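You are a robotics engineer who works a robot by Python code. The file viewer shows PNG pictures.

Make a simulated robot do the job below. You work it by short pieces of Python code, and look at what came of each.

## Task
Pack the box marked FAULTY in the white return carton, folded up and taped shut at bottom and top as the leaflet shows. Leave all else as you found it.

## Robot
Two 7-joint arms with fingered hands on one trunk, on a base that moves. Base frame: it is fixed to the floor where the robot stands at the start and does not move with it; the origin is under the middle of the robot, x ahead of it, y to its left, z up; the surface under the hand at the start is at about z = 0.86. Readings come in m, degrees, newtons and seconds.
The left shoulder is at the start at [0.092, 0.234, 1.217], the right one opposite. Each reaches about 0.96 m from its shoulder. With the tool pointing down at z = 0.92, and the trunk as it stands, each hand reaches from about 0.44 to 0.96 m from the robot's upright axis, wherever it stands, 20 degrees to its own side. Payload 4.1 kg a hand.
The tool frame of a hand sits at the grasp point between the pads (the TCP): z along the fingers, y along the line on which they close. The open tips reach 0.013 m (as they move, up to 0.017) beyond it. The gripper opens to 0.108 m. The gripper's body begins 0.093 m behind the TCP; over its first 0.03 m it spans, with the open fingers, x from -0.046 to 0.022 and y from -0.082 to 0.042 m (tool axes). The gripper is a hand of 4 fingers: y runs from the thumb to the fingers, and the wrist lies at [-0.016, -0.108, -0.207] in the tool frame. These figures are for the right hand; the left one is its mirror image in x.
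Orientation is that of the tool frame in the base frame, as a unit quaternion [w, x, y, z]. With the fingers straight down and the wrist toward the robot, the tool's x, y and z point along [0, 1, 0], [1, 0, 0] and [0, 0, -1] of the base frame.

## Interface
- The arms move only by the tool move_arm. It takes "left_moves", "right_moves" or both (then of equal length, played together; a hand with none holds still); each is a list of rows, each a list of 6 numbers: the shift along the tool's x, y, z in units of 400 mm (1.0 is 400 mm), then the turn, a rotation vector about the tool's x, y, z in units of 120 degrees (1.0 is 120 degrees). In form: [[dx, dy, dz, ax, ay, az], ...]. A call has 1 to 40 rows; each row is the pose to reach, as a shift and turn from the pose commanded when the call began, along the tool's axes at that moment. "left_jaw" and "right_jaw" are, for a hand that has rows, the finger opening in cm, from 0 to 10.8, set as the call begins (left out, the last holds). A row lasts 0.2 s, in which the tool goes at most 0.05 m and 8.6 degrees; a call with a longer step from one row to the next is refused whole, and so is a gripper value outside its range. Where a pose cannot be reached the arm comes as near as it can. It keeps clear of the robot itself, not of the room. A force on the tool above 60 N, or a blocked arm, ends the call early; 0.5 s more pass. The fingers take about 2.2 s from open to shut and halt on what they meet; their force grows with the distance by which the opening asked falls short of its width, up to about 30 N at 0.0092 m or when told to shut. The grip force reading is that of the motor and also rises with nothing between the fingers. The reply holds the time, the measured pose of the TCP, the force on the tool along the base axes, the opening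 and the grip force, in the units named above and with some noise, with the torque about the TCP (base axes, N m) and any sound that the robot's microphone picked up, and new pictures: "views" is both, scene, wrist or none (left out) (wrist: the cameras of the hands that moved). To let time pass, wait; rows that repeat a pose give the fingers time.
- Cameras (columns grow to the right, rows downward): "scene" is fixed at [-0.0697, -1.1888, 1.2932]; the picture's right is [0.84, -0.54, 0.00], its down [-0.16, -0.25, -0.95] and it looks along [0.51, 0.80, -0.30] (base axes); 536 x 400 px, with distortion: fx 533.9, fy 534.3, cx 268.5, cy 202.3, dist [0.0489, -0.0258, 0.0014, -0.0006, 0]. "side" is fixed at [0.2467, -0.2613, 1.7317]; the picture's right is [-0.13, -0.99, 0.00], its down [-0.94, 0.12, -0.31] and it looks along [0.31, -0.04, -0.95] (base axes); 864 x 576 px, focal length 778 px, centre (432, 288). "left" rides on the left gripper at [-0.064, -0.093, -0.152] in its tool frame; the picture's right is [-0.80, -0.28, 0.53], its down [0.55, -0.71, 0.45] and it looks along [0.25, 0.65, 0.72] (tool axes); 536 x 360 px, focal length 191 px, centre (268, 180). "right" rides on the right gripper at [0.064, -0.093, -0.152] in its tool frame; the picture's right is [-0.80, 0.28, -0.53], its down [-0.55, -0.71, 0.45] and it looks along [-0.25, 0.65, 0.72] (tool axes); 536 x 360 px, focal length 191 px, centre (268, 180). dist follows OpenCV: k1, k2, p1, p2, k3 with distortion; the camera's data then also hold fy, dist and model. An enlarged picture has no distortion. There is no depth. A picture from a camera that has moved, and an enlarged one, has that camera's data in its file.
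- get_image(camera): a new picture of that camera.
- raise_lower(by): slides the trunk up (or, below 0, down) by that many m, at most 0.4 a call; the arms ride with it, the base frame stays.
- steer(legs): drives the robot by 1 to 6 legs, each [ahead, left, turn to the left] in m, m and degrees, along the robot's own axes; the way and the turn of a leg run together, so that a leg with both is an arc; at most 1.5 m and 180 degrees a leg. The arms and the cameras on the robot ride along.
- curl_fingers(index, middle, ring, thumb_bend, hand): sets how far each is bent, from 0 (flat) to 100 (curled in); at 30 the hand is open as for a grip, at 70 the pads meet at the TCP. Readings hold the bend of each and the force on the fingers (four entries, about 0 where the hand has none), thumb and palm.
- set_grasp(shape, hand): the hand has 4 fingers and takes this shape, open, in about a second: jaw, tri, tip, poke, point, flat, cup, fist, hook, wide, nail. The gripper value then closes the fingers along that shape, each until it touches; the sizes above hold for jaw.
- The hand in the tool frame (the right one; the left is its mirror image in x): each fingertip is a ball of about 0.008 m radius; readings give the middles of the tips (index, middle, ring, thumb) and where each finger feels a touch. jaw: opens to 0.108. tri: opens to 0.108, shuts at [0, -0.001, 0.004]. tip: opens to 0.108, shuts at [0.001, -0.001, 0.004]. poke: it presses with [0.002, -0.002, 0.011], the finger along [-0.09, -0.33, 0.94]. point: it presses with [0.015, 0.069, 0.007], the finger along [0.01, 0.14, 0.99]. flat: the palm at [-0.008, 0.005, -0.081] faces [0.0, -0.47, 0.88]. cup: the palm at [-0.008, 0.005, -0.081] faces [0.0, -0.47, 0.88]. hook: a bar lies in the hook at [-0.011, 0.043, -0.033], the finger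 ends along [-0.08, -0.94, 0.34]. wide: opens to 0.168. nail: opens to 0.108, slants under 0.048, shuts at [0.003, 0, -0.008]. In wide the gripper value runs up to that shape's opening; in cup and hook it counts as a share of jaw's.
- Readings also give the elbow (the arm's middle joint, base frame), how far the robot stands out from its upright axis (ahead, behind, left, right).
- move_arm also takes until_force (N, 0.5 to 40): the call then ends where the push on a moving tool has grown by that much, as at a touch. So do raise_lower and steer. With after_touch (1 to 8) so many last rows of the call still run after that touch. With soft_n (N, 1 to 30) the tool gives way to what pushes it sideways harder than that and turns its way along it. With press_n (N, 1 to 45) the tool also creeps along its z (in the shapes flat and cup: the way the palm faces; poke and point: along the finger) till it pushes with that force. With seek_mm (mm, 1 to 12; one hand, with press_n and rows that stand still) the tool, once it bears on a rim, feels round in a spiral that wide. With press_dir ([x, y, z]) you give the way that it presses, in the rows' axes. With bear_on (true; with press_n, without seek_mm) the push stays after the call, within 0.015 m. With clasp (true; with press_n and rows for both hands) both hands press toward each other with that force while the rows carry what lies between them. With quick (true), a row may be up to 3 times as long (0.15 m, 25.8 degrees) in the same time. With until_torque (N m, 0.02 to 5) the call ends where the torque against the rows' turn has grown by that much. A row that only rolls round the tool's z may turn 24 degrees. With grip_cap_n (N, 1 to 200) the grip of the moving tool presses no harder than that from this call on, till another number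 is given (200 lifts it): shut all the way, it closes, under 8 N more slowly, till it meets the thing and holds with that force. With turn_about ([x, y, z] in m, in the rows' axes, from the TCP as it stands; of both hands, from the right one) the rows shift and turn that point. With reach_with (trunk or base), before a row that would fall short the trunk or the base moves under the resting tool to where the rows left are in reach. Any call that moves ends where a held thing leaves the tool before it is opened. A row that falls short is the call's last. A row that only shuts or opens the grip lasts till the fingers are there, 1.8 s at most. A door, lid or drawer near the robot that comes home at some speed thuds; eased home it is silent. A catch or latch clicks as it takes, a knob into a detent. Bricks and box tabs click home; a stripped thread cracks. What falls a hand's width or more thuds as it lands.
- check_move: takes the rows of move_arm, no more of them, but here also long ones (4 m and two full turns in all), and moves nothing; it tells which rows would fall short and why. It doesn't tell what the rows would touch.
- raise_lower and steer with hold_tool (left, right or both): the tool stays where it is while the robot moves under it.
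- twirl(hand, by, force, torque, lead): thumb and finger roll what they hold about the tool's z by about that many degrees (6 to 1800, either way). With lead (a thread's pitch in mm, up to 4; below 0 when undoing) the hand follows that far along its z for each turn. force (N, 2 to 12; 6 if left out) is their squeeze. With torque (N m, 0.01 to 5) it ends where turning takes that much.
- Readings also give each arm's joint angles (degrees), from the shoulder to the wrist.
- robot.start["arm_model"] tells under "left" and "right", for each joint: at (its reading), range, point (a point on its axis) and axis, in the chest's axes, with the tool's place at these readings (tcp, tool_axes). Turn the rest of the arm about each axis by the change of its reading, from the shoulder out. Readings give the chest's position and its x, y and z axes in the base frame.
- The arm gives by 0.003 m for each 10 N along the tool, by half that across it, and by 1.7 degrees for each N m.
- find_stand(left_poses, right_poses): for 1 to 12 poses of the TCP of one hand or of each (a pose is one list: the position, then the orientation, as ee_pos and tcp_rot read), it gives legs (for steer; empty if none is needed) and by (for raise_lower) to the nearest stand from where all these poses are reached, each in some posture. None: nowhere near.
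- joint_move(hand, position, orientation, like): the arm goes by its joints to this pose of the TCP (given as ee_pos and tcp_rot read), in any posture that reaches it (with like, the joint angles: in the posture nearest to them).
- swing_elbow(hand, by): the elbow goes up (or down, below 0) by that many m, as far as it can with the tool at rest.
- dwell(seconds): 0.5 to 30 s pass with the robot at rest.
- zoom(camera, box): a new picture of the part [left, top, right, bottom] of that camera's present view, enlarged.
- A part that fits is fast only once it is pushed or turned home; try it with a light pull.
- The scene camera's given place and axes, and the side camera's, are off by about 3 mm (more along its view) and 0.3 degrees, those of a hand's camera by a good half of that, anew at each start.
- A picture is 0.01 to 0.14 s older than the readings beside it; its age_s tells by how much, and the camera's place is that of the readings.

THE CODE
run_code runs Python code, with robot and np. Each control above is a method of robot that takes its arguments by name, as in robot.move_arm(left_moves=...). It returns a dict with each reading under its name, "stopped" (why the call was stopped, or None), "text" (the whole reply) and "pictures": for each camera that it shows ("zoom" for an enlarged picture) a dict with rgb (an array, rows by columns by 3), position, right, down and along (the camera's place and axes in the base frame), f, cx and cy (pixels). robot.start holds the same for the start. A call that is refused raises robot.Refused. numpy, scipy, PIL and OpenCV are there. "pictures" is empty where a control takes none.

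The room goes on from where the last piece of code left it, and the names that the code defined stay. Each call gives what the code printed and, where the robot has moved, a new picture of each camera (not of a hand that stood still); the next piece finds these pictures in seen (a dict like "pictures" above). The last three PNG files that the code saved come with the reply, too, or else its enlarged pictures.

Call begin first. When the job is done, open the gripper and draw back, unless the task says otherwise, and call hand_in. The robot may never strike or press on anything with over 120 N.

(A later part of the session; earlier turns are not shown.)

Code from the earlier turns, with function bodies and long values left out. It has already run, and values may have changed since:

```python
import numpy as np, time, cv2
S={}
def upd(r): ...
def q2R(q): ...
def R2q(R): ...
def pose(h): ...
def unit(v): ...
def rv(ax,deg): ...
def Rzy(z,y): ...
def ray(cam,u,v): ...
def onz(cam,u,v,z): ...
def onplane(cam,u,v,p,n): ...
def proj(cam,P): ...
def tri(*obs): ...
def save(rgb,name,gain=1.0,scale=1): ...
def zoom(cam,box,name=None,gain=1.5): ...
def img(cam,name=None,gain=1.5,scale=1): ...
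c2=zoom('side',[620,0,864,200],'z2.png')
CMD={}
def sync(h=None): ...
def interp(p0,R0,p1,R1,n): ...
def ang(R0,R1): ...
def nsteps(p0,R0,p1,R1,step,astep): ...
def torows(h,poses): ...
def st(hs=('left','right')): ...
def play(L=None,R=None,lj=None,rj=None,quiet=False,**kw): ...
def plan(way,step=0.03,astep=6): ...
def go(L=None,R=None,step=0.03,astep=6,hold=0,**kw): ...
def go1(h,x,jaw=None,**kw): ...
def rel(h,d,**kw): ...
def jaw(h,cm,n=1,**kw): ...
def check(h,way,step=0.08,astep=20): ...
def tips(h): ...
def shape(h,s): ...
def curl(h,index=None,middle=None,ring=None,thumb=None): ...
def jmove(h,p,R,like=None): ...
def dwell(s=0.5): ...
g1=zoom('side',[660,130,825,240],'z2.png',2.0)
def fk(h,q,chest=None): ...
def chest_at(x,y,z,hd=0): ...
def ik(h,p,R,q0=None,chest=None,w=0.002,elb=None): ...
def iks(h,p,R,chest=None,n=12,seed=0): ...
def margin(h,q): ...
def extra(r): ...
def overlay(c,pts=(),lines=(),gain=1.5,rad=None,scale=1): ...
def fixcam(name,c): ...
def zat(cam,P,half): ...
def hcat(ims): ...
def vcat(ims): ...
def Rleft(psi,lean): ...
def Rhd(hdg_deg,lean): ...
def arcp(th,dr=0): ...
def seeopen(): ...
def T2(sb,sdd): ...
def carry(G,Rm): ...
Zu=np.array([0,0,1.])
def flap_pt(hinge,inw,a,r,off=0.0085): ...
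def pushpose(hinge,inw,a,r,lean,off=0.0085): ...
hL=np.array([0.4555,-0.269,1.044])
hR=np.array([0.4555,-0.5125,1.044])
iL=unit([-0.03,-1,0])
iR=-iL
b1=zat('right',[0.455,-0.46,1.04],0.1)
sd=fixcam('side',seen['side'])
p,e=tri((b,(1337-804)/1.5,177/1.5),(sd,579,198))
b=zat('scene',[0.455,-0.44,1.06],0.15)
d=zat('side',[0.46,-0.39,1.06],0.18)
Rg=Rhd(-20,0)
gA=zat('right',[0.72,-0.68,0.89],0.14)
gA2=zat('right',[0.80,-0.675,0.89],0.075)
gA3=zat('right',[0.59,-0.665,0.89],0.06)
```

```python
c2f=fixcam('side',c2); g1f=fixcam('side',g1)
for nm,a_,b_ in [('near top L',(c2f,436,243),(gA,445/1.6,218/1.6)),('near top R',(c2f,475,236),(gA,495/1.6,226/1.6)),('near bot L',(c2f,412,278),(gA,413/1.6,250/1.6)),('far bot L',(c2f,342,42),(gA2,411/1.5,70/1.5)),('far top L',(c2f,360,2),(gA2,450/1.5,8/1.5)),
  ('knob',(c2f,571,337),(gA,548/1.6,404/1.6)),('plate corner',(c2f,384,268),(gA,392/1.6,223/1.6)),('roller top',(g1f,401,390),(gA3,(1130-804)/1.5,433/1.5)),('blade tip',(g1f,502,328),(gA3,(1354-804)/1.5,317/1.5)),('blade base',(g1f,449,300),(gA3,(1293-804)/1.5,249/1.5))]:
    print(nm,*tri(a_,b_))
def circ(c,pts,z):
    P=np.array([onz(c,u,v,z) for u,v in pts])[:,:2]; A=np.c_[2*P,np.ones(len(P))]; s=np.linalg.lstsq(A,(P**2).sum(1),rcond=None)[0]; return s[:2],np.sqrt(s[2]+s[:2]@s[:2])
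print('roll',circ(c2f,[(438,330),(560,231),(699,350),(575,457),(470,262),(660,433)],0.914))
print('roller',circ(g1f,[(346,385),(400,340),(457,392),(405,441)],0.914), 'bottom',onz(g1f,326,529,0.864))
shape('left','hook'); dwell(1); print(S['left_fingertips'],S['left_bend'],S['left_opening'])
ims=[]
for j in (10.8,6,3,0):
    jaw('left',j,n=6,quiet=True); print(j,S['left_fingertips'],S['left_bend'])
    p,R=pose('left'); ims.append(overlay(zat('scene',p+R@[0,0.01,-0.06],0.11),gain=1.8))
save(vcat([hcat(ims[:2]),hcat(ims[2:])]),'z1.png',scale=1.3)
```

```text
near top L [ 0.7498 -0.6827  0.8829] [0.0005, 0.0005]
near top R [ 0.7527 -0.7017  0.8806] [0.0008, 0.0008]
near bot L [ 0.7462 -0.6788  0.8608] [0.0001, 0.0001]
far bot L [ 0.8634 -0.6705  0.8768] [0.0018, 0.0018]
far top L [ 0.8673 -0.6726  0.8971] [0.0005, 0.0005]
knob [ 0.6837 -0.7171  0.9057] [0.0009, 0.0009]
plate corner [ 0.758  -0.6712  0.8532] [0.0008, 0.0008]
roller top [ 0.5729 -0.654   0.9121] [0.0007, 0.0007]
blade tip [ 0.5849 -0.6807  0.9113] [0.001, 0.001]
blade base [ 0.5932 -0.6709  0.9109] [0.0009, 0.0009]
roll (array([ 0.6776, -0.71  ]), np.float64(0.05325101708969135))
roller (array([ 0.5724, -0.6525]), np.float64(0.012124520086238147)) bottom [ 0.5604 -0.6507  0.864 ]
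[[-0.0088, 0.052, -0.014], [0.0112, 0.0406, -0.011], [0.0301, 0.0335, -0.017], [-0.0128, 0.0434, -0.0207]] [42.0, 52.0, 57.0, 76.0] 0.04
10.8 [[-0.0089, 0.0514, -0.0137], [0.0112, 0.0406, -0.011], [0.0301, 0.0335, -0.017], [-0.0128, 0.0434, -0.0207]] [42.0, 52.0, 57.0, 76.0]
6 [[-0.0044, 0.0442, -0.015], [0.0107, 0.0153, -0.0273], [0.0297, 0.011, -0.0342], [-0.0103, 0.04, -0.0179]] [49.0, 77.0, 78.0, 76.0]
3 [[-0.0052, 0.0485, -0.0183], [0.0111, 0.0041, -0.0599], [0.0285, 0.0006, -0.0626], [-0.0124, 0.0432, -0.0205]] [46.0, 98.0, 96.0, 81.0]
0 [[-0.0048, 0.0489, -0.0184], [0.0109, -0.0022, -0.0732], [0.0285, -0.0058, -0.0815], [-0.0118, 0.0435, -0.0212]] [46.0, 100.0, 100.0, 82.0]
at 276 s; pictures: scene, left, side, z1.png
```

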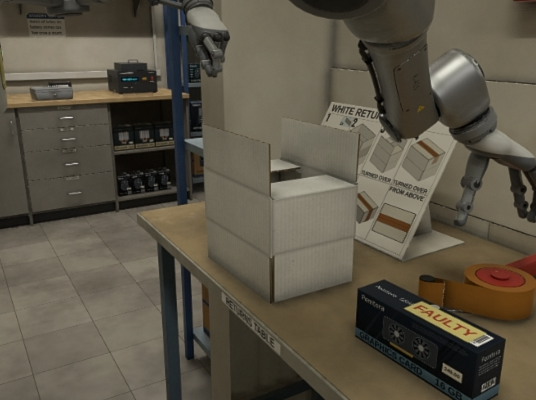

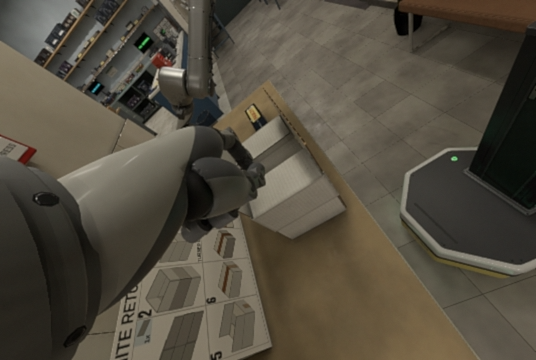

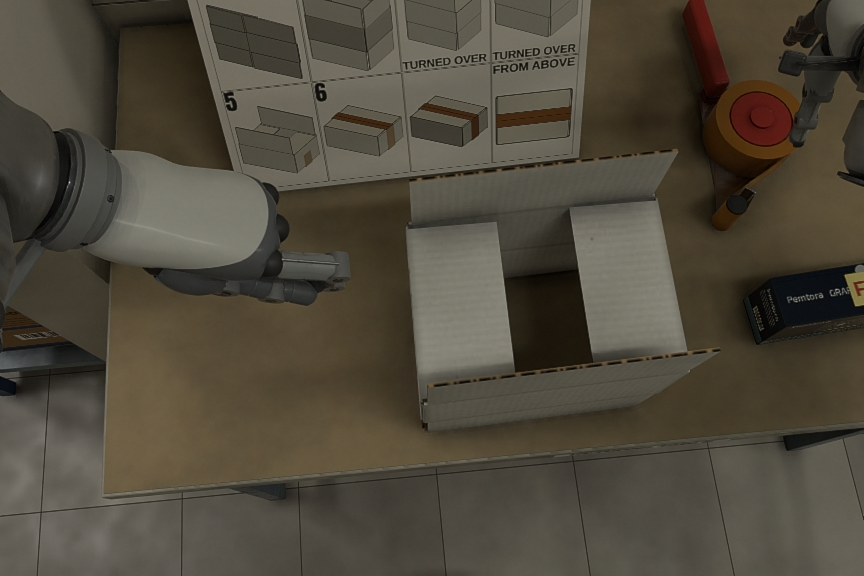

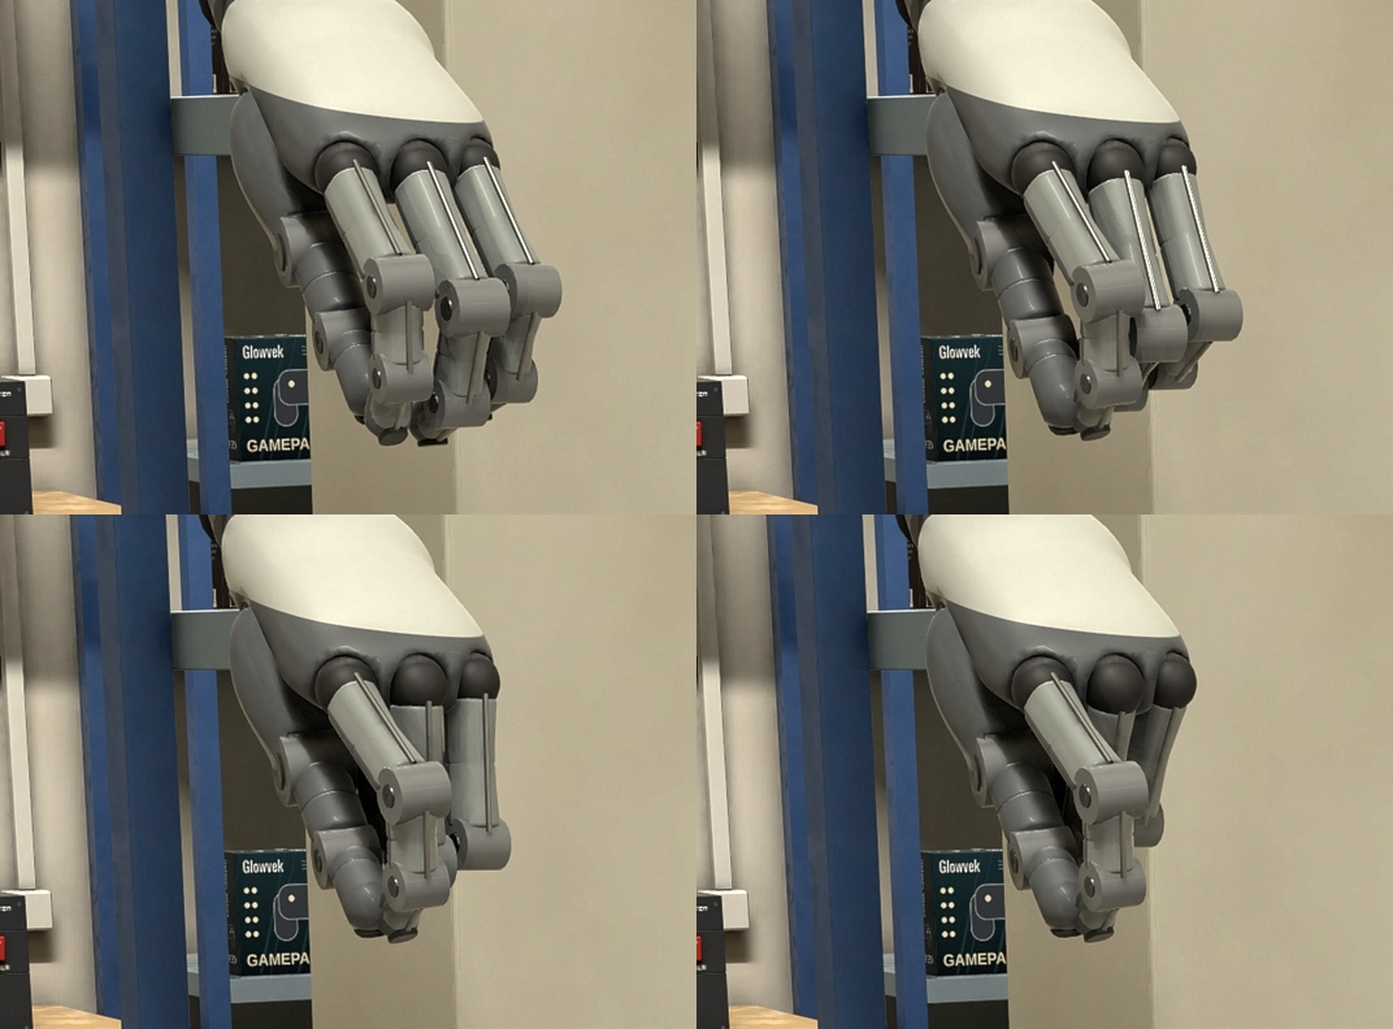

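```python
shape('left','jaw')
for nm,uv,z in [('hn L',(436,243),0.899),('hn R',(475,236),0.899),('hf L',(360,2),0.899),('plate c',(384,268),0.862),('plate e',(420,455),0.862)]: print(nm,onz(c2f,*uv,z))
print('plate',onz(g1f,291,430,0.862),onz(g1f,290,310,0.862),onz(g1f,256,130,0.862))
GO=np.array([0.5724,-0.6525,0.888]); ROLL=np.array([0.1052,-0.0575,0]); BLADE=np.array([0.012,-0.0265,0]); RROLL=0.0121
def graspT(psi):
    R=Rhd(psi,0); return ROLL+R[:,0]*0.008, R
def gunR(trav,beta):
    t=unit(trav); b=np.radians(beta); h=np.cos(b)*Zu+np.sin(b)*t; tt=-np.sin(b)*Zu+np.cos(b)*t
    return np.column_stack([h,tt,np.cross(h,tt)])
def passposes(cen,trav,ztop):
    t=unit(trav); c=np.array([cen[0],cen[1],0.])
    return [(c-t*0.136+Zu*(ztop-0.055),-15),(c-t*0.125+Zu*(ztop+0.012),-10),(c+Zu*(ztop+0.012),10),(c+t*0.125+Zu*(ztop+0.012),45),(c+t*0.136+Zu*(ztop-0.055),52),(c+t*0.15+Zu*(ztop-0.06),0)]
def evalpass(psi,cen,trav,ztop,ch,n=5):
    gp,gRm=graspT(psi); P=[(p+gunR(trav,b)@gp,gunR(trav,b)@gRm) for p,b in passposes(cen,trav,ztop)]
    best=None
    for q,_ in iks('right',*P[2],ch,n=n):
        out=[];ok=True
        for idx in ([2,1,0],[3,4,5]):
            qq=q
            for i in idx:
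                qq,e,a_,pts=ik('right',*P[i],qq,ch,w=0.01); out.append((i,qq,e,pts)); ok&=e<0.003 and a_<1.5
        m=min(margin('right',o[1]) for o in out) if ok else -1
        if best is None or m>best[0]: best=(m,sorted(out,key=lambda o:o[0]))
    if best is None: print(psi,trav,ztop,'none'); return
    print('psi',psi,'trav',trav,'ztop',ztop,'margin',round(best[0]),'q',np.round(best[1][2][1]),'min z elb/fore/wr',[round(min(o[3][k][2] for o in best[1]),2) for k in (3,4,5)],'wr x',round(max(o[3][5][0] for o in best[1]),2))
for bx,by in ((-0.094,-0.269),(-0.05,-0.40)):
    ch=chest_at(bx,by,1.35); print('base',bx,by)
    for psi in (90,120,150):
        gp,gRm=graspT(psi); s=iks('right',GO+gp,gRm,chest_at(bx,by,1.2),n=3); print(' pick',psi,[round(margin('right',q)) for q,_ in s])
        for zt in (1.05,0.968): evalpass(psi,(0.4555,-0.39),(0,1,0),zt,ch)
    for psi in (-60,-90,-120):
        gp,gRm=graspT(psi); s=iks('right',GO+gp,gRm,chest_at(bx,by,1.2),n=3); print(' pick',psi,[round(margin('right',q)) for q,_ in s])
        for zt in (1.05,0.968): evalpass(psi,(0.465,-0.35),(-1,0,0),zt,ch)
```

```text
hn L [ 0.7398 -0.6746  0.899 ]
hn R [ 0.741  -0.6921  0.899 ]
hf L [ 0.8654 -0.6712  0.899 ]
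plate c [ 0.7521 -0.667   0.862 ]
plate e [ 0.6591 -0.6605  0.862 ]
plate [ 0.5864 -0.6496  0.862 ] [ 0.6164 -0.6569  0.862 ] [ 0.6636 -0.6603  0.862 ]
base -0.094 -0.269
 pick 90 []
psi 90 trav (0, 1, 0) ztop 1.05 margin 10 q [ 35.  71. -71. 132. -48. -36.  11.] min z elb/fore/wr [np.float64(1.15), np.float64(1.1), np.float64(1.06)] wr x 0.25
psi 90 trav (0, 1, 0) ztop 0.968 margin 19 q [ 11.  55. -50. 122. -51. -21.  -3.] min z elb/fore/wr [np.float64(1.03), np.float64(0.98), np.float64(0.98)] wr x 0.25
 pick 120 []
psi 120 trav (0, 1, 0) ztop 1.05 margin 3 q [  75.   73. -113.  141.  -28.  -54.  -10.] min z elb/fore/wr [np.float64(1.25), np.float64(1.19), np.float64(1.12)] wr x 0.25
psi 120 trav (0, 1, 0) ztop 0.968 margin 12 q [ 50.  68. -96. 132. -33. -51. -18.] min z elb/fore/wr [np.float64(1.17), np.float64(1.1), np.float64(1.04)] wr x 0.25
 pick 150 []
psi 150 trav (0, 1, 0) ztop 1.05 margin 1 q [  45.   58.  -41.  141. -149.   83.   89.] min z elb/fore/wr [np.float64(1.24), np.float64(1.21), np.float64(1.16)] wr x 0.25
psi 150 trav (0, 1, 0) ztop 0.968 margin 6 q [  11.   31.  -42.  138.   -5.  -80. -112.] min z elb/fore/wr [np.float64(0.97), np.float64(0.99), np.float64(1.08)] wr x 0.25
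 pick -60 [41, 1, 19]
psi -60 trav (-1, 0, 0) ztop 1.05 margin 24 q [ 24.  45. -45. 105.  25.  27.  82.] min z elb/fore/wr [np.float64(1.06), np.float64(1.01), np.float64(1.0)] wr x 0.58
psi -60 trav (-1, 0, 0) ztop 0.968 margin 33 q [ 23.  41. -50.  93.  22.  38.  80.] min z elb/fore/wr [np.float64(1.04), np.float64(0.97), np.float64(0.91)] wr x 0.58
 pick -90 [25, 25]
psi -90 trav (-1, 0, 0) ztop 1.05 margin 14 q [ 22.  48. -41. 117.  36.  -0.  97.] min z elb/fore/wr [np.float64(1.05), np.float64(1.01), np.float64(1.01)] wr x 0.58
psi -90 trav (-1, 0, 0) ztop 0.968 margin 23 q [ 22.  47. -49. 109.  42.  11.  88.] min z elb/fore/wr [np.float64(1.06), np.float64(1.0), np.float64(0.93)] wr x 0.58
 pick -120 []
psi -120 trav (-1, 0, 0) ztop 1.05 margin 6 q [ 24.  48. -33. 124.  55. -29. 108.] min z elb/fore/wr [np.float64(1.05), np.float64(1.02), np.float64(1.06)] wr x 0.6
psi -120 trav (-1, 0, 0) ztop 0.968 margin 13 q [ 21.  48. -40. 117.  57. -19. 100.] min z elb/fore/wr [np.float64(1.06), np.float64(1.01), np.float64(0.97)] wr x 0.6
base -0.05 -0.4
 pick 90 [35, 14, 15]
psi 90 trav (0, 1, 0) ztop 1.05 margin 6 q [ 44.  47. -84. 138. -38. -63. -10.] min z elb/fore/wr [np.float64(1.1), np.float64(1.07), np.float64(1.06)] wr x 0.25
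psi 90 trav (0, 1, 0) ztop 0.968 margin 17 q [ 15.  36. -64. 127. -42. -41. -28.] min z elb/fore/wr [np.float64(1.03), np.float64(0.99), np.float64(0.98)] wr x 0.25
 pick 120 [8, 9]
psi 120 trav (0, 1, 0) ztop 1.05 margin 1 q [   6.   -3.  -42.  143.  -13.  -83. -115.] min z elb/fore/wr [np.float64(0.97), np.float64(1.01), np.float64(1.12)] wr x 0.25
psi 120 trav (0, 1, 0) ztop 0.968 margin 9 q [ 24.  34. -71. 135. -23. -69. -61.] min z elb/fore/wr [np.float64(0.99), np.float64(0.98), np.float64(1.04)] wr x 0.25
 pick 150 []
psi 150 trav (0, 1, 0) ztop 1.05 margin 1 q [  99.   35.  -94.  138. -146.   91.  143.] min z elb/fore/wr [np.float64(1.0), np.float64(1.04), np.float64(1.16)] wr x 0.25
psi 150 trav (0, 1, 0) ztop 0.968 margin 6 q [ 36.  29. -78. 135. -14. -97. -80.] min z elb/fore/wr [np.float64(1.08), np.float64(1.09), np.float64(1.08)] wr x 0.25
 pick -60 [35, 3, 3]
psi -60 trav (-1, 0, 0) ztop 1.05 margin 23 q [ 20.  26. -44. 108.   8.  12.  84.] min z elb/fore/wr [np.float64(0.99), np.float64(0.97), np.float64(1.0)] wr x 0.58
psi -60 trav (-1, 0, 0) ztop 0.968 margin 32 q [ 20.  28. -52. 101.  24.  23.  66.] min z elb/fore/wr [np.float64(1.0), np.float64(0.95), np.float64(0.91)] wr x 0.58
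 pick -90 [13, 10, 6]
psi -90 trav (-1, 0, 0) ztop 1.05 margin 19 q [  29.   37.  -42.  105. -102.    3. -129.] min z elb/fore/wr [np.float64(1.06), np.float64(1.04), np.float64(1.01)] wr x 0.58
psi -90 trav (-1, 0, 0) ztop 0.968 margin 23 q [ 15.  25. -44. 112.  22.  -7.  89.] min z elb/fore/wr [np.float64(0.99), np.float64(0.95), np.float64(0.93)] wr x 0.58
 pick -120 [18, 19]
psi -120 trav (-1, 0, 0) ztop 1.05 margin 10 q [  23.   24.  -21.  111. -122.   45.  -93.] min z elb/fore/wr [np.float64(1.0), np.float64(1.02), np.float64(1.06)] wr x 0.6
psi -120 trav (-1, 0, 0) ztop 0.968 margin 21 q [  16.   21.  -24.  103. -115.   36. -110.] min z elb/fore/wr [np.float64(1.01), np.float64(1.0), np.float64(0.97)] wr x 0.6
at 279 s; pictures: scene, left, side
```

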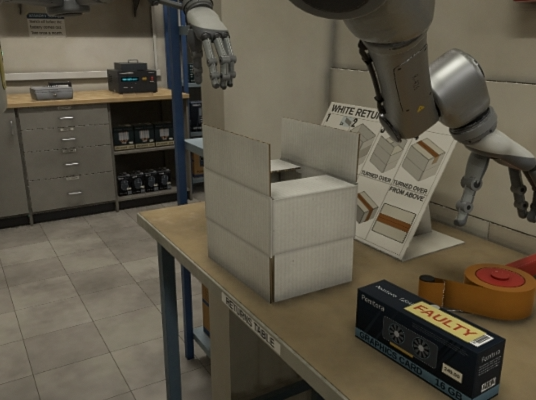

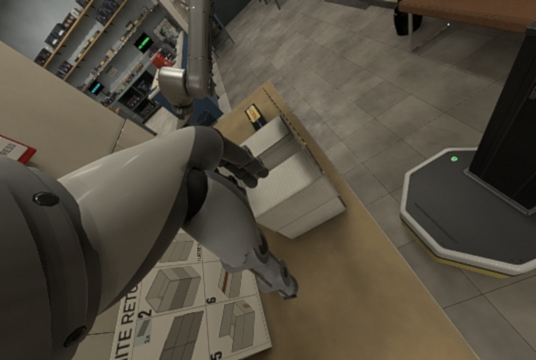

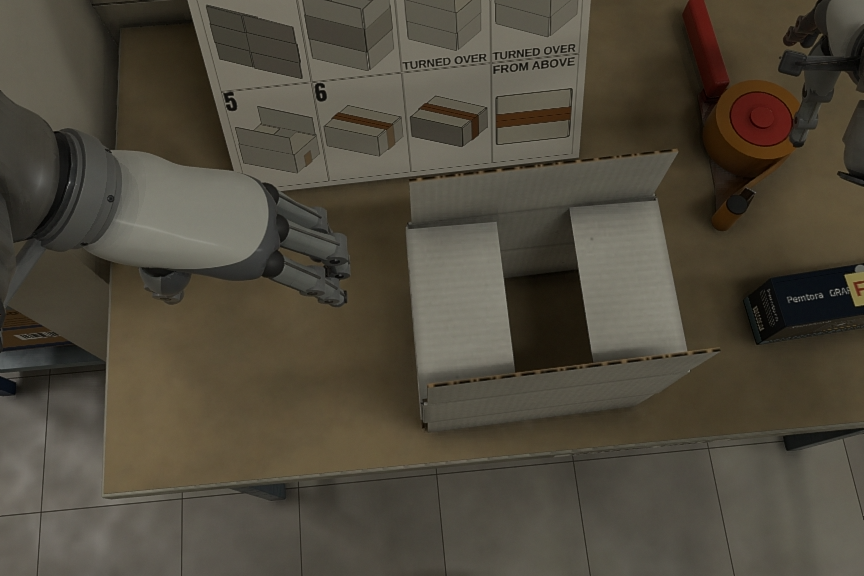

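```python
ch=(np.array(S['chest position']),np.array(S['chest axes']).T)
t150=np.array([np.cos(np.radians(150)),np.sin(np.radians(150)),0])
for psi in (-60,-75,-90):
    for zt in (1.05,0.968): evalpass(psi,(0.478,-0.44),t150,zt,ch,n=4)
for zt in (1.06,0.98):
    print('bridge',[(np.round(q),round(margin('left',q)),pts[3].round(2)) for q,pts in iks('left',[0.417,-0.405,zt],Rhd(-120,0),ch,n=4)][:2])
    print('side',[(np.round(q),round(margin('left',q)),pts[3].round(2)) for q,pts in iks('left',[0.51,-0.385,zt],Rhd(-105,30),ch,n=4)][:2])
go(R=([0.55,-0.66,1.20],None))
go(R=([0.3695,-0.388,1.20],Rhd(0,0)),rj=5)
print(S['right_joint angles'],S['right_elbow'])
```

```text
psi -60 trav [-0.866  0.5    0.   ] ztop 1.05 margin 24 q [  2.  26. -17. 109.  -0.  12.  84.] min z elb/fore/wr [np.float64(1.02), np.float64(0.98), np.float64(1.0)] wr x 0.48
psi -60 trav [-0.866  0.5    0.   ] ztop 0.968 margin 36 q [  1.  26. -22. 100.  10.  23.  72.] min z elb/fore/wr [np.float64(1.02), np.float64(0.96), np.float64(0.91)] wr x 0.48
psi -75 trav [-0.866  0.5    0.   ] ztop 1.05 margin 21 q [  1.  26. -17. 115.   1.  -1.  95.] min z elb/fore/wr [np.float64(1.02), np.float64(0.98), np.float64(1.0)] wr x 0.47
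psi -75 trav [-0.866  0.5    0.   ] ztop 0.968 margin 31 q [ -1.  25. -20. 106.  13.   9.  80.] min z elb/fore/wr [np.float64(1.02), np.float64(0.96), np.float64(0.92)] wr x 0.47
psi -90 trav [-0.866  0.5    0.   ] ztop 1.05 margin 19 q [   4.   36.   -9.  108. -112.    7. -128.] min z elb/fore/wr [np.float64(1.07), np.float64(1.04), np.float64(1.01)] wr x 0.47
psi -90 trav [-0.866  0.5    0.   ] ztop 0.968 margin 26 q [ -2.  24. -18. 112.  14.  -5.  90.] min z elb/fore/wr [np.float64(1.02), np.float64(0.97), np.float64(0.93)] wr x 0.47
bridge [(array([ 82.,  22., -91.,  73., -53.,  53., 108.]), 45, array([ 0.37, -0.01,  1.34]))]
side [(array([ 67.,  26., -85.,  60., -21.,  51.,  78.]), 49, array([0.35, 0.04, 1.26])), (array([ 101.,  -21.,  140.,   54.,  -49., -101., -125.]), 2, array([ 0.31, -0.26,  1.37]))]
bridge [(array([ 74.,  18., -92.,  66., -56.,  51., 102.]), 41, array([ 0.36, -0.03,  1.29]))]
side [(array([ 63.,  20., -89.,  49., -16.,  54.,  69.]), 43, array([0.33, 0.01, 1.22])), (array([ 88., -22., 146.,  61., 125.,  99.,  34.]), 1, array([ 0.3 , -0.24,  1.29]))]
 R p=[ 0.5495 -0.6586  1.2006] err_mm=[-0.5  1.4  0.6] aerr=0.2 F=[0.4, -0.2, -0.6] T=[-0.01, 0.04, -0.01] open=0.1052 ff=[0.0, 0.0, 0.1, 0.0, 0.0, 0.0]
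  !! right hand out of reach, approached as far as the arm can: row 8 (row 8: joint 3, 4 at its end (1 is at the shoulder); short by 0.01 m and 1.0 degrees)
 R p=[ 0.4255 -0.4699  1.1998] err_mm=[ 56.  -81.9  -0.2] aerr=5.9 F=[0.2, -0.7, -1.4] T=[0.02, 0.04, 0.02] open=0.0494 ff=[0.0, 0.0, 0.1, 0.1, 0.1, 0.1]
[130.4, 63.9, -146.6, 144.4, 38.2, -50.2, 127.4] [0.2135, -0.7036, 1.6419]
at 284 s; pictures: scene, right, left, side
```

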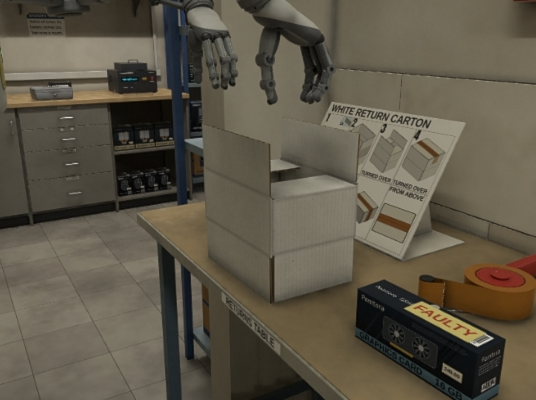

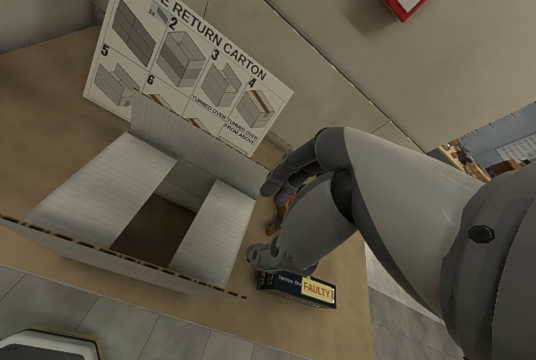

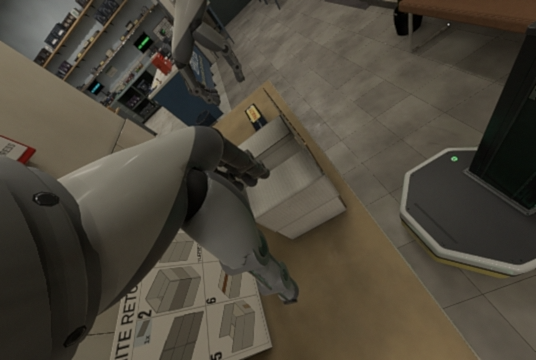

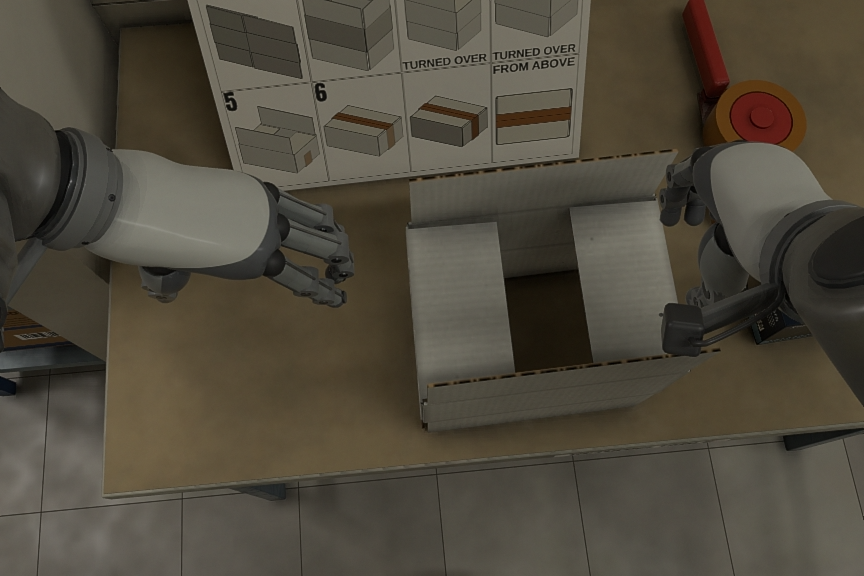

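```python
_src=open('helpers2.py').read()
_src=_src.replace("if r['stopped'] or 'press_n' in kw or 'soft_n' in kw:","short='out of reach' in r['text']\n        if short and not r['stopped']: r['stopped']='out of reach'\n        if r['stopped'] or 'press_n' in kw or 'soft_n' in kw:").replace("CMD={}","CMD=globals().get('CMD',{})")
open('helpers2.py','w').write(_src); exec(_src); exec(open('helpers4.py').read().replace("FIX={}","FIX=globals().get('FIX',{})"))
sync('right')
pf=np.array([0.5435,-0.3935,1.095])
jmove('right',pf+[0,0,0.09],Rhd(0,0),like=[75,65,-85,120,10,-10,100])
print(S['right_joint angles'],S['right_elbow'])
go(R=(pf,Rhd(0,0)),step=0.012)
jaw('right',0,n=8,grip_cap_n=20)
C0=np.array([0.4555,-0.391,1.095]); C1=np.array([0.478,-0.44,1.095]); way=[]
for f in np.linspace(0,1,13)[1:]:
    Rm=rv([0,0,1],62*f); way.append((C0+(C1-C0)*f+Rm@(pf-C0)+[0,0,0.001],Rm@Rhd(0,0)))
go(R=way,step=0.006,astep=2.5)
print(S['right_joint angles'],S['right_elbow'])
```

```text
R p=[ 0.5441 -0.3929  1.1853] err_mm=[0.6 0.6 0.3] aerr=0.1 F=[-0.4, 0.5, -1.1] T=[-0.04, -0.01, 0.02] open=0.0494 ff=[0.0, 0.0, 0.1, 0.1, 0.0, 0.0]
[111.5, 55.3, -121.1, 123.2, 50.8, -51.8, 108.9] [0.2939, -0.675, 1.5685]
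 R p=[ 0.5448 -0.394   1.094 ] err_mm=[ 1.3 -0.5 -1. ] aerr=0.1 F=[-1.5, 0.9, -0.9] T=[0.0, 0.01, 0.01] open=0.0494 ff=[0.1, 0.0, 0.0, 0.0, 0.1, 0.0]
 R p=[ 0.545  -0.3939  1.0941] err_mm=[ 1.5 -0.4 -0.9] aerr=0.1 F=[0.3, 0.0, 0.3] T=[0.03, -0.03, 0.08] open=0.0002 ff=[10.8, 4.3, 4.3, 0.0, 19.1, 0.0]
 R p=[ 0.522  -0.363   1.0959] err_mm=[ 0.5  0.5 -0.1] aerr=0.4 F=[0.5, 0.8, -0.4] T=[0.04, 0.0, -0.03] open=0.0002 ff=[12.4, 4.1, 0.9, 0.0, 17.1, 0.0]
[105.5, 51.5, -134.2, 109.1, 29.7, 0.0, 72.0] [0.3153, -0.6696, 1.5273]
at 300 s; pictures: scene, right, side
```

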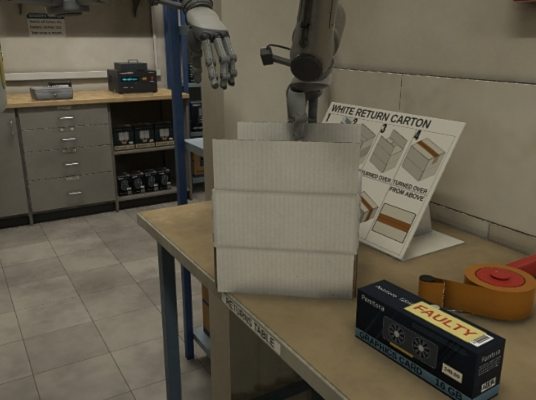

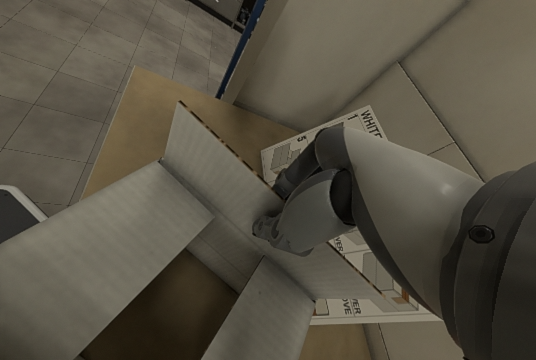

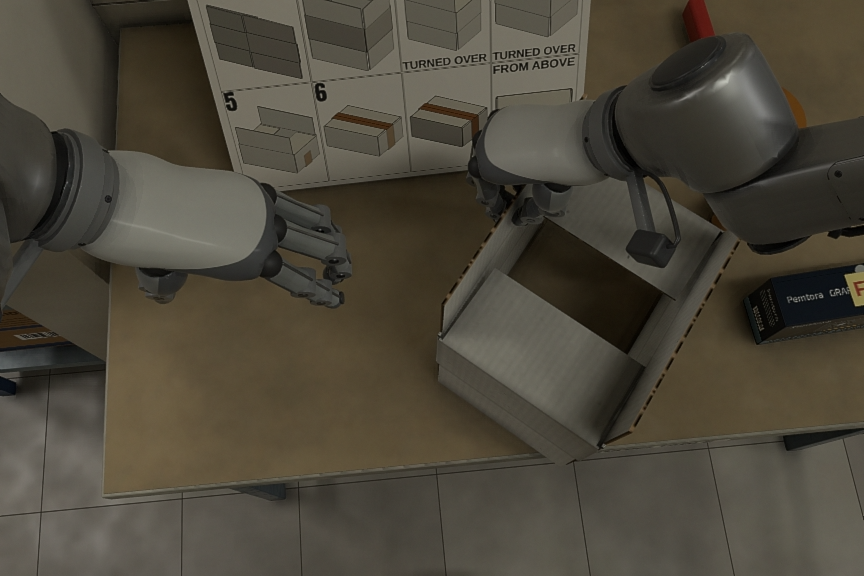

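```python
rel('right',[0.02,-0.004,0],step=0.004)
jaw('right',5,n=5)
rel('right',[0,0,0.10])
go(R=([0.60,-0.68,1.22],Rhd(0,0)))
b=zat('scene',[0.49,-0.44,1.0],0.24); save(overlay(b,gain=1.6,scale=2),'z1.png')
d=zat('side',[0.49,-0.44,1.06],0.23); save(overlay(d,gain=1.6,scale=1.5),'z2.png')
print(S['right_joint angles'],S['right_elbow'])
```

```text
R p=[ 0.5431 -0.3676  1.0956] err_mm=[ 1.6 -0.1 -0.4] aerr=0.3 F=[0.1, -0.3, -1.2] T=[0.0, -0.07, 0.04] open=0.0002 ff=[10.0, 3.4, 3.0, 0.1, 16.6, 0.1]
 R p=[ 0.5432 -0.3674  1.0957] err_mm=[ 1.7  0.1 -0.3] aerr=0.3 F=[0.4, 0.6, -0.2] T=[-0.01, 0.0, -0.01] open=0.0503 ff=[0.0, 0.0, 0.0, 0.1, 0.0, 0.0]
 R p=[ 0.5413 -0.3659  1.1972] err_mm=[-0.2  1.6  1.2] aerr=0.2 F=[0.8, -0.1, 0.1] T=[0.0, 0.0, -0.02] open=0.0504 ff=[0.0, 0.0, 0.0, 0.0, 0.0, 0.1]
  !! right hand out of reach, approached as far as the arm can: row 9 (row 9: joint 3, 7 at its end (1 is at the shoulder); short by 0.009 m and 2.0 degrees)
 R p=[ 0.5894 -0.6159  1.2145] err_mm=[0. 0. 0.] aerr=0.0 F=[0.1, 0.7, -0.4] T=[-0.02, 0.0, -0.03] open=0.0504 ff=[0.0, 0.0, 0.0, 0.1, 0.1, 0.1]
[121.0, 70.7, -148.2, 90.4, -43.2, 17.1, 171.8] [0.2115, -0.752, 1.5947]
at 307 s; pictures: scene, right, side, z1.png, z2.png
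```

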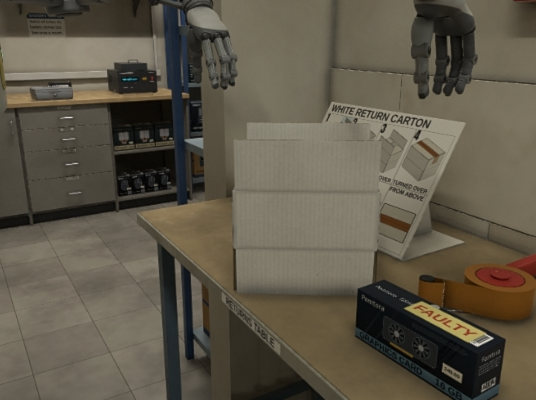

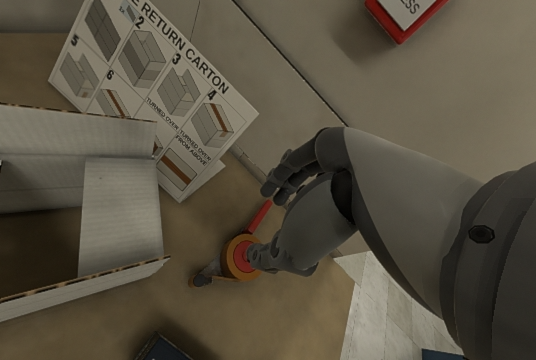

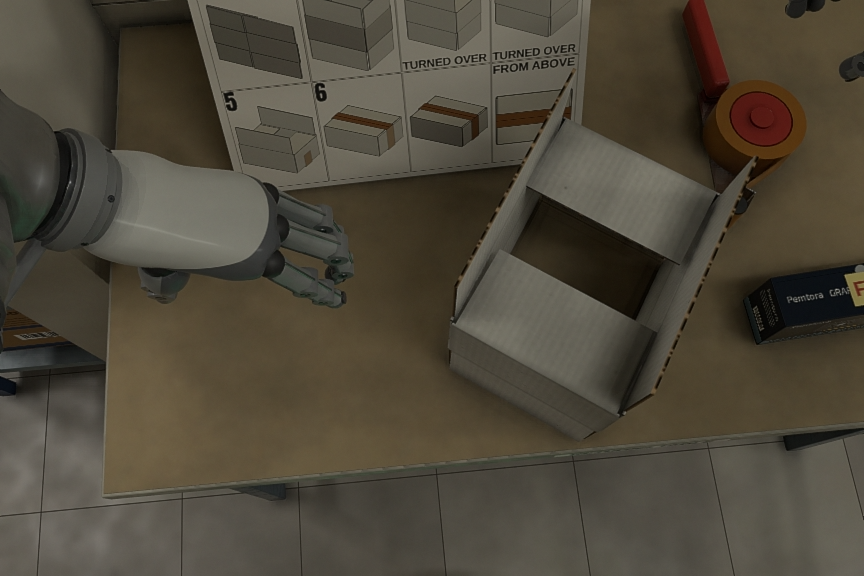

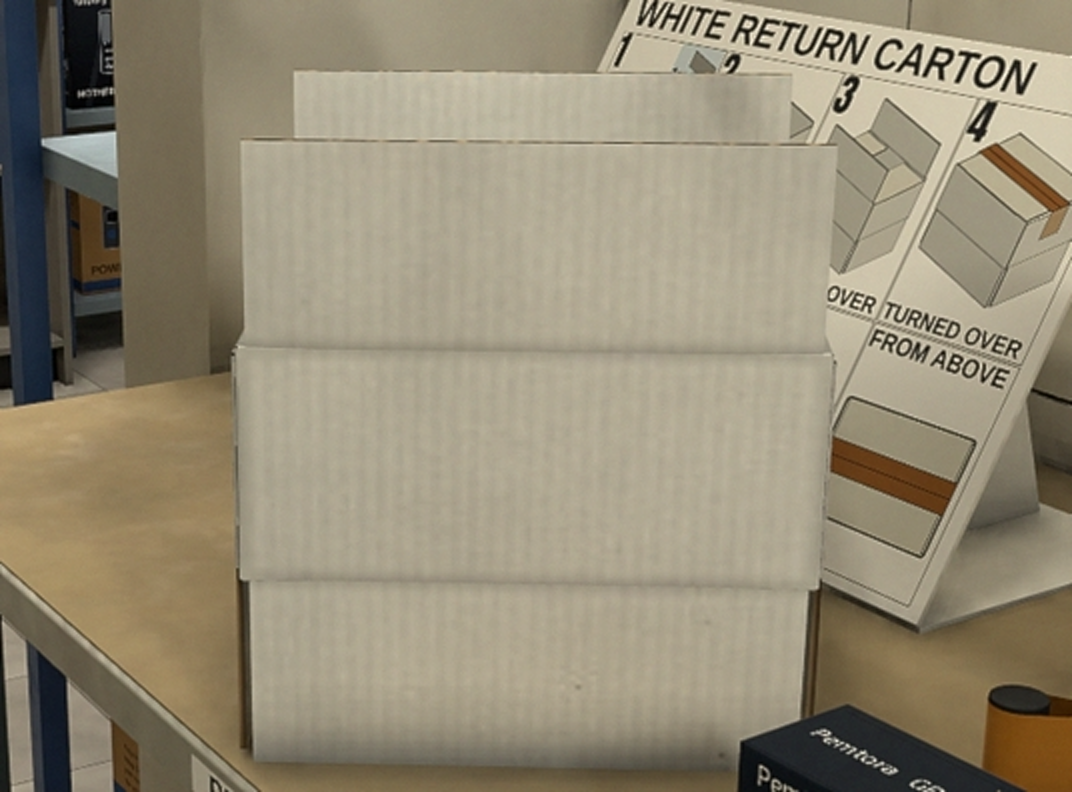

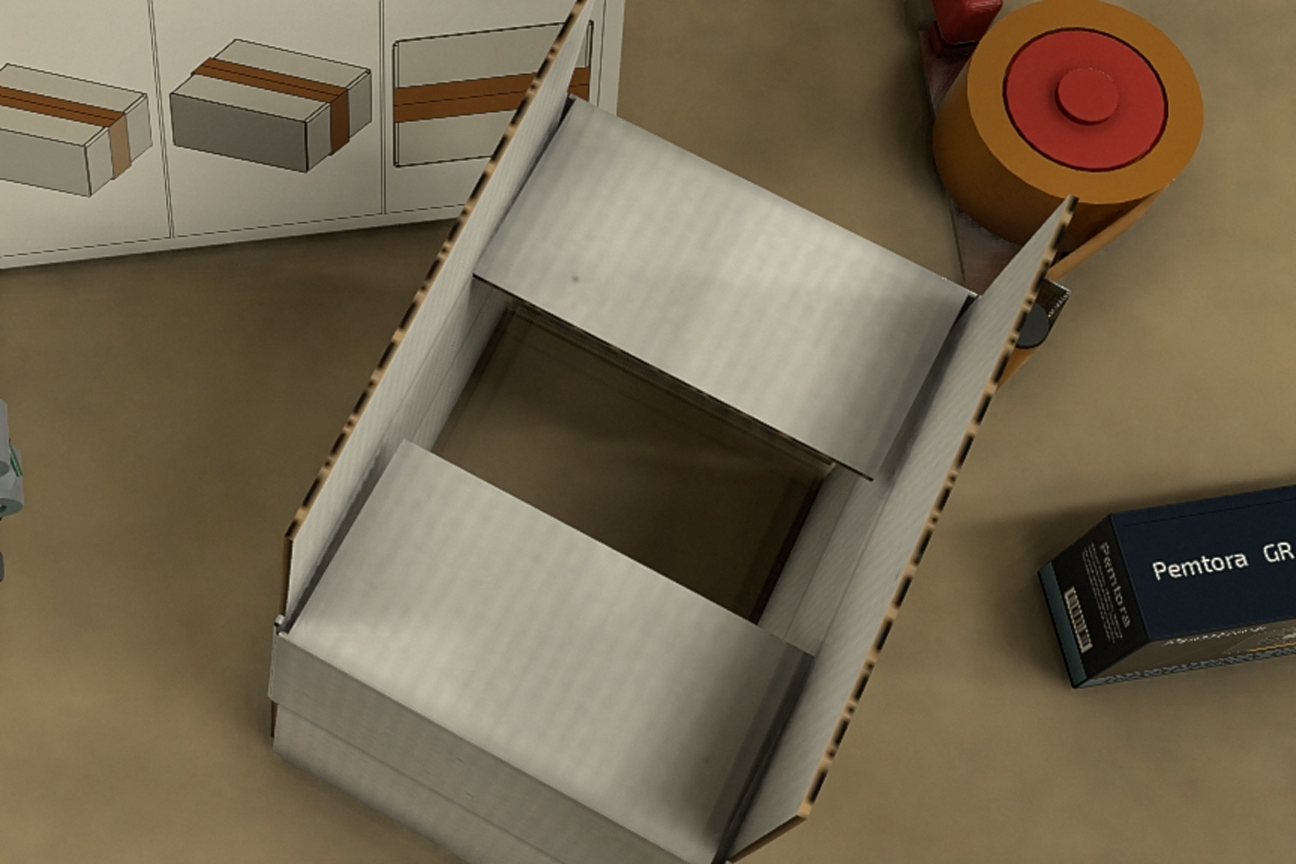

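```python
sd=fixcam('side',seen['side'])
P=[tri((b,241/2,140/2),(d,805/1.5,814/1.5)),tri((b,836/2,145/2),(d,1074/1.5,198/1.5)),tri((b,294/2,71/2),(d,290/1.5,537/1.5)),tri((b,792/2,74/2),(sd,573,70))]
for p in P: print(p)
W4=[onz(d,u/1.5,v/1.5,1.047) for u,v in [(279,621),(571,94),(975,296),(723,863)]]
for w in W4: print(w)
Cc=np.mean(W4,0); t=unit((W4[0]-W4[1])+(W4[3]-W4[2])); o=np.cross(Zu,t); print(Cc,t,np.degrees(np.arctan2(t[1],t[0])))
print([((w-Cc)@t,(w-Cc)@o) for w in W4]); print([((p[0]-Cc)@t,(p[0]-Cc)@o) for p in P])
shape('left','wide'); 
Rb=Rhd(np.degrees(np.arctan2(o[1],o[0])),0)
jmove('left',Cc+t*0.055+[0,0,0.17],Rb,like=[90,25,-91,80,-53,53,108])
jaw('left',16.8,n=5); print(S['left_fingertips'],S['left_bend'],S['left_opening'],S['left_joint angles'])
```

```text
(array([ 0.3383, -0.4423,  1.1332]), [0.0001, 0.0001])
(array([ 0.5289, -0.5765,  1.1324]), [0.0013, 0.0013])
(array([ 0.4446, -0.3025,  1.133 ]), [0.0, 0.0])
(array([ 0.6356, -0.4361,  1.1322]), [0.0018, 0.0018])
[ 0.4423 -0.3008  1.047 ]
[ 0.6359 -0.4411  1.047 ]
[ 0.5326 -0.5739  1.047 ]
[ 0.3385 -0.4379  1.047 ]
[ 0.4873 -0.4384  1.047 ] [-0.8144  0.5803  0.    ] 144.5305883914583
[(np.float64(0.11652367731755152), np.float64(-0.08593236121061226)), (np.float64(-0.1225384991115844), np.float64(-0.08406657615678427)), (np.float64(-0.11554011593029105), np.float64(0.08406657615678428)), (np.float64(0.12155493772432413), np.float64(0.08593236121061228))]
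[(np.float64(0.119080193211725), np.float64(0.08960957123429279)), (np.float64(-0.11403430624358799), np.float64(0.08835558814117546)), (np.float64(0.11366371822111734), np.float64(-0.08592058446557697)), (np.float64(-0.1194716643838332), np.float64(-0.08794725289357155))]
 L p=[ 0.4425 -0.4069  1.2168] err_mm=[-0.  -0.4 -0.2] aerr=0.3 F=[0.4, -0.4, -0.2] T=[0.0, 0.01, -0.02] open=0.1676 ff=[0.1, 0.0, 0.0, 0.0, 0.0, 0.1]
 L p=[ 0.4425 -0.4071  1.2168] err_mm=[-0.  -0.6 -0.2] aerr=0.3 F=[-0.3, 0.5, 0.0] T=[0.01, 0.03, 0.0] open=0.1676 ff=[0.0, 0.0, 0.0, 0.1, 0.0, 0.1]
[[-0.0091, 0.0923, -0.0187], [0.0098, 0.0919, -0.0192], [0.0267, 0.0922, -0.0234], [0.0096, -0.0897, -0.016]] [12.0, 14.0, 10.0, 0.0] 0.1676 [94.3, 25.5, -86.3, 70.4, -43.4, 66.2, 105.8]
at 313 s; pictures: scene, left, side
```

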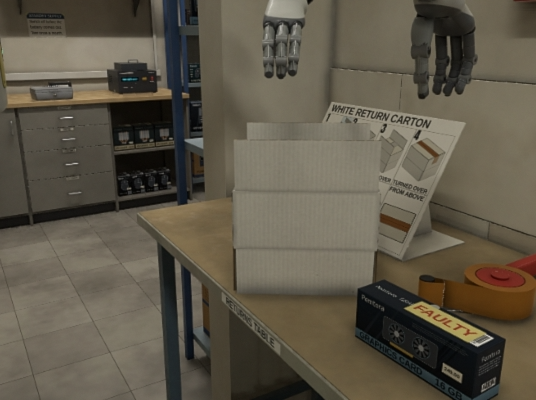

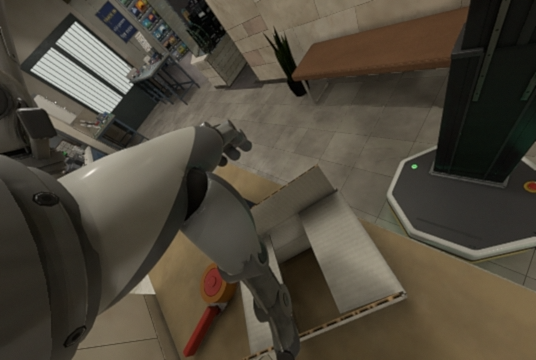

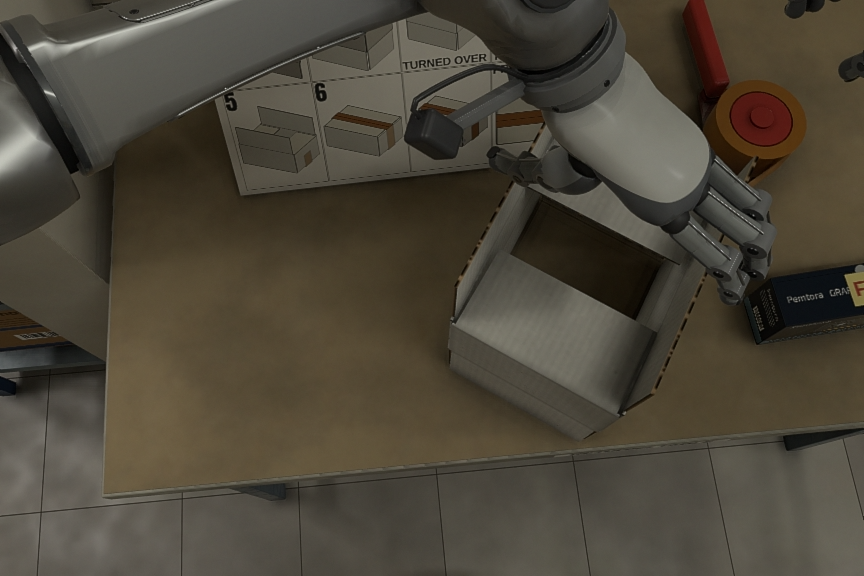

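```python
curl('left',0,0,0,0); dwell(0.5); tl=np.array(S['left_fingertips']); print(tl)
fy=tl[:3,1].min(); ty=tl[3,1]; fz=tl[:3,2].mean(); tz=tl[3,2]
lean=np.degrees(np.arctan2(fz-tz,tl[:3,1].mean()-ty)); print('span',fy-ty,'lean',lean)
Rb0=Rhd(np.degrees(np.arctan2(o[1],o[0])),lean)
mid=np.array([0.008,(fy+ty)/2,(fz+tz)/2])
B0=Cc+t*0.055+o*0.001
go(L=(B0+[0,0,0.105]-Rb0@mid,Rb0)); 
print((tips('left')-Cc)@o,tips('left')[:,2])
go(L=(B0+[0,0,0.079]-Rb0@mid,Rb0),step=0.003,until_force=3)
print((tips('left')-Cc)@o,tips('left')[:,2])
```

```text
[[-0.0136  0.1043 -0.0262]
 [ 0.011   0.0958 -0.0091]
 [ 0.0355  0.0974 -0.0204]
 [ 0.01   -0.0813 -0.0069]]
span 0.17709999999999998 lean -3.6988652318387234
 L p=[ 0.4421 -0.3956  1.1407] err_mm=[2.  0.5 0.9] aerr=0.3 F=[-0.4, 0.8, 0.5] T=[0.01, -0.03, -0.03] open=0.1723 ff=[0.0, 0.0, 0.1, 0.0, 0.0, 0.0]
[ 0.0971  0.1064  0.0982 -0.0894] [1.1606 1.1553 1.16   1.1524]
  !! stopped in row 7 (left hand): the force on the tool changed by as much as was asked; the commanded pose now lies on the row's line, as far along as the tool got
 L p=[ 0.441  -0.3962  1.1273] err_mm=[0. 0. 0.] aerr=0.0 F=[0.6, 0.6, 0.2] T=[0.07, -0.03, -0.01] open=0.1736 ff=[0.0, 0.0, 0.1, 0.1, 0.8, 0.0]
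[ 0.0973  0.1076  0.0995 -0.0896] [1.1475 1.1414 1.1462 1.1406]
at 318 s; pictures: scene, left, side
```

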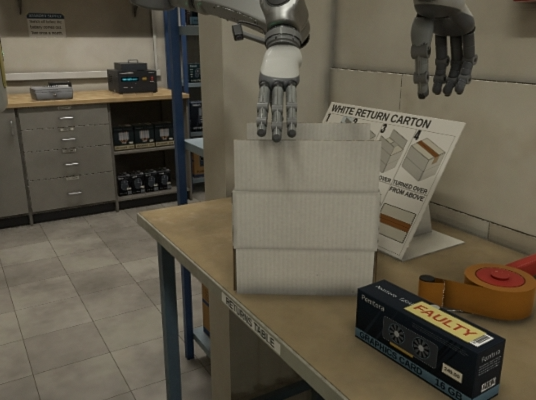

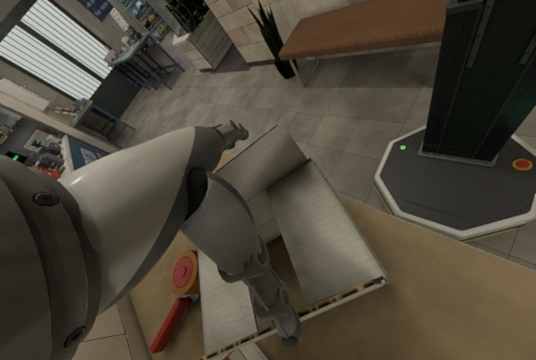

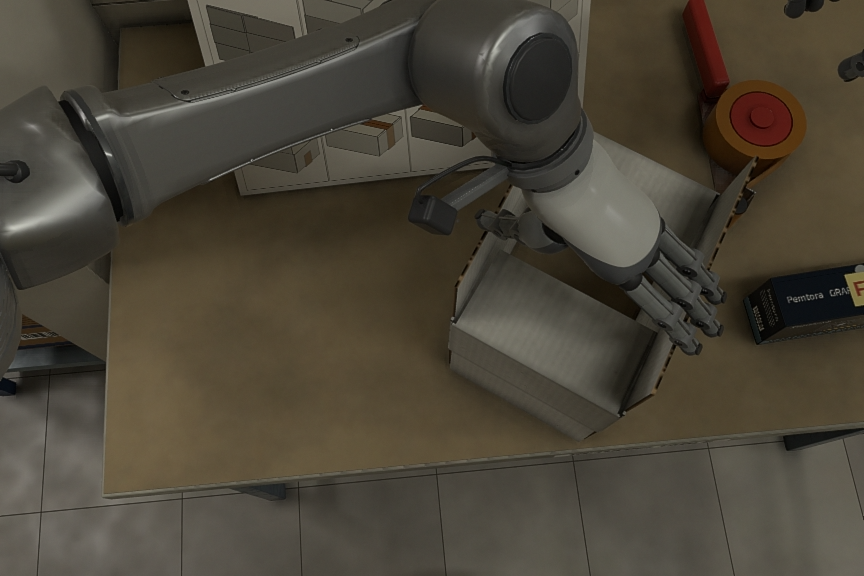

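```python
rel('left',[0,0,0.025])
shape('left','wide'); jaw('left',16.8,n=4,quiet=True)
curl('left',0,0,0); dwell(1); tl=np.array(S['left_fingertips']); print(tl)
lean=np.degrees(np.arctan2(tl[:3,2].mean()-tl[3,2],tl[:3,1].mean()-tl[3,1]))*-1
Rb0=Rhd(np.degrees(np.arctan2(o[1],o[0])),0)
for l_ in (-6,-3,0,3):
    Rx=Rhd(np.degrees(np.arctan2(o[1],o[0])),l_); w=(Rx@tl.T).T; print(l_,w@o,w[:,2])
```

```text
L p=[ 0.4406 -0.3956  1.1519] err_mm=[-0.4  0.6 -0.4] aerr=0.0 F=[0.9, 0.1, 0.5] T=[-0.01, 0.04, 0.03] open=0.1699 ff=[0.1, 0.0, 0.1, 0.0, 0.1, 0.0]
[[-0.013   0.104  -0.0268]
 [ 0.011   0.1042 -0.0126]
 [ 0.035   0.1047 -0.0244]
 [ 0.0111 -0.0899 -0.0172]]
-6 [ 0.1062  0.1049  0.1067 -0.0876] [0.0158 0.0016 0.0133 0.0265]
-3 [ 0.1053  0.1047  0.1058 -0.0889] [0.0213 0.0071 0.0189 0.0219]
0 [ 0.104   0.1042  0.1047 -0.0899] [0.0268 0.0126 0.0244 0.0172]
3 [ 0.1025  0.1034  0.1033 -0.0907] [0.0322 0.018  0.0298 0.0125]
at 323 s; pictures: scene, left, side
```

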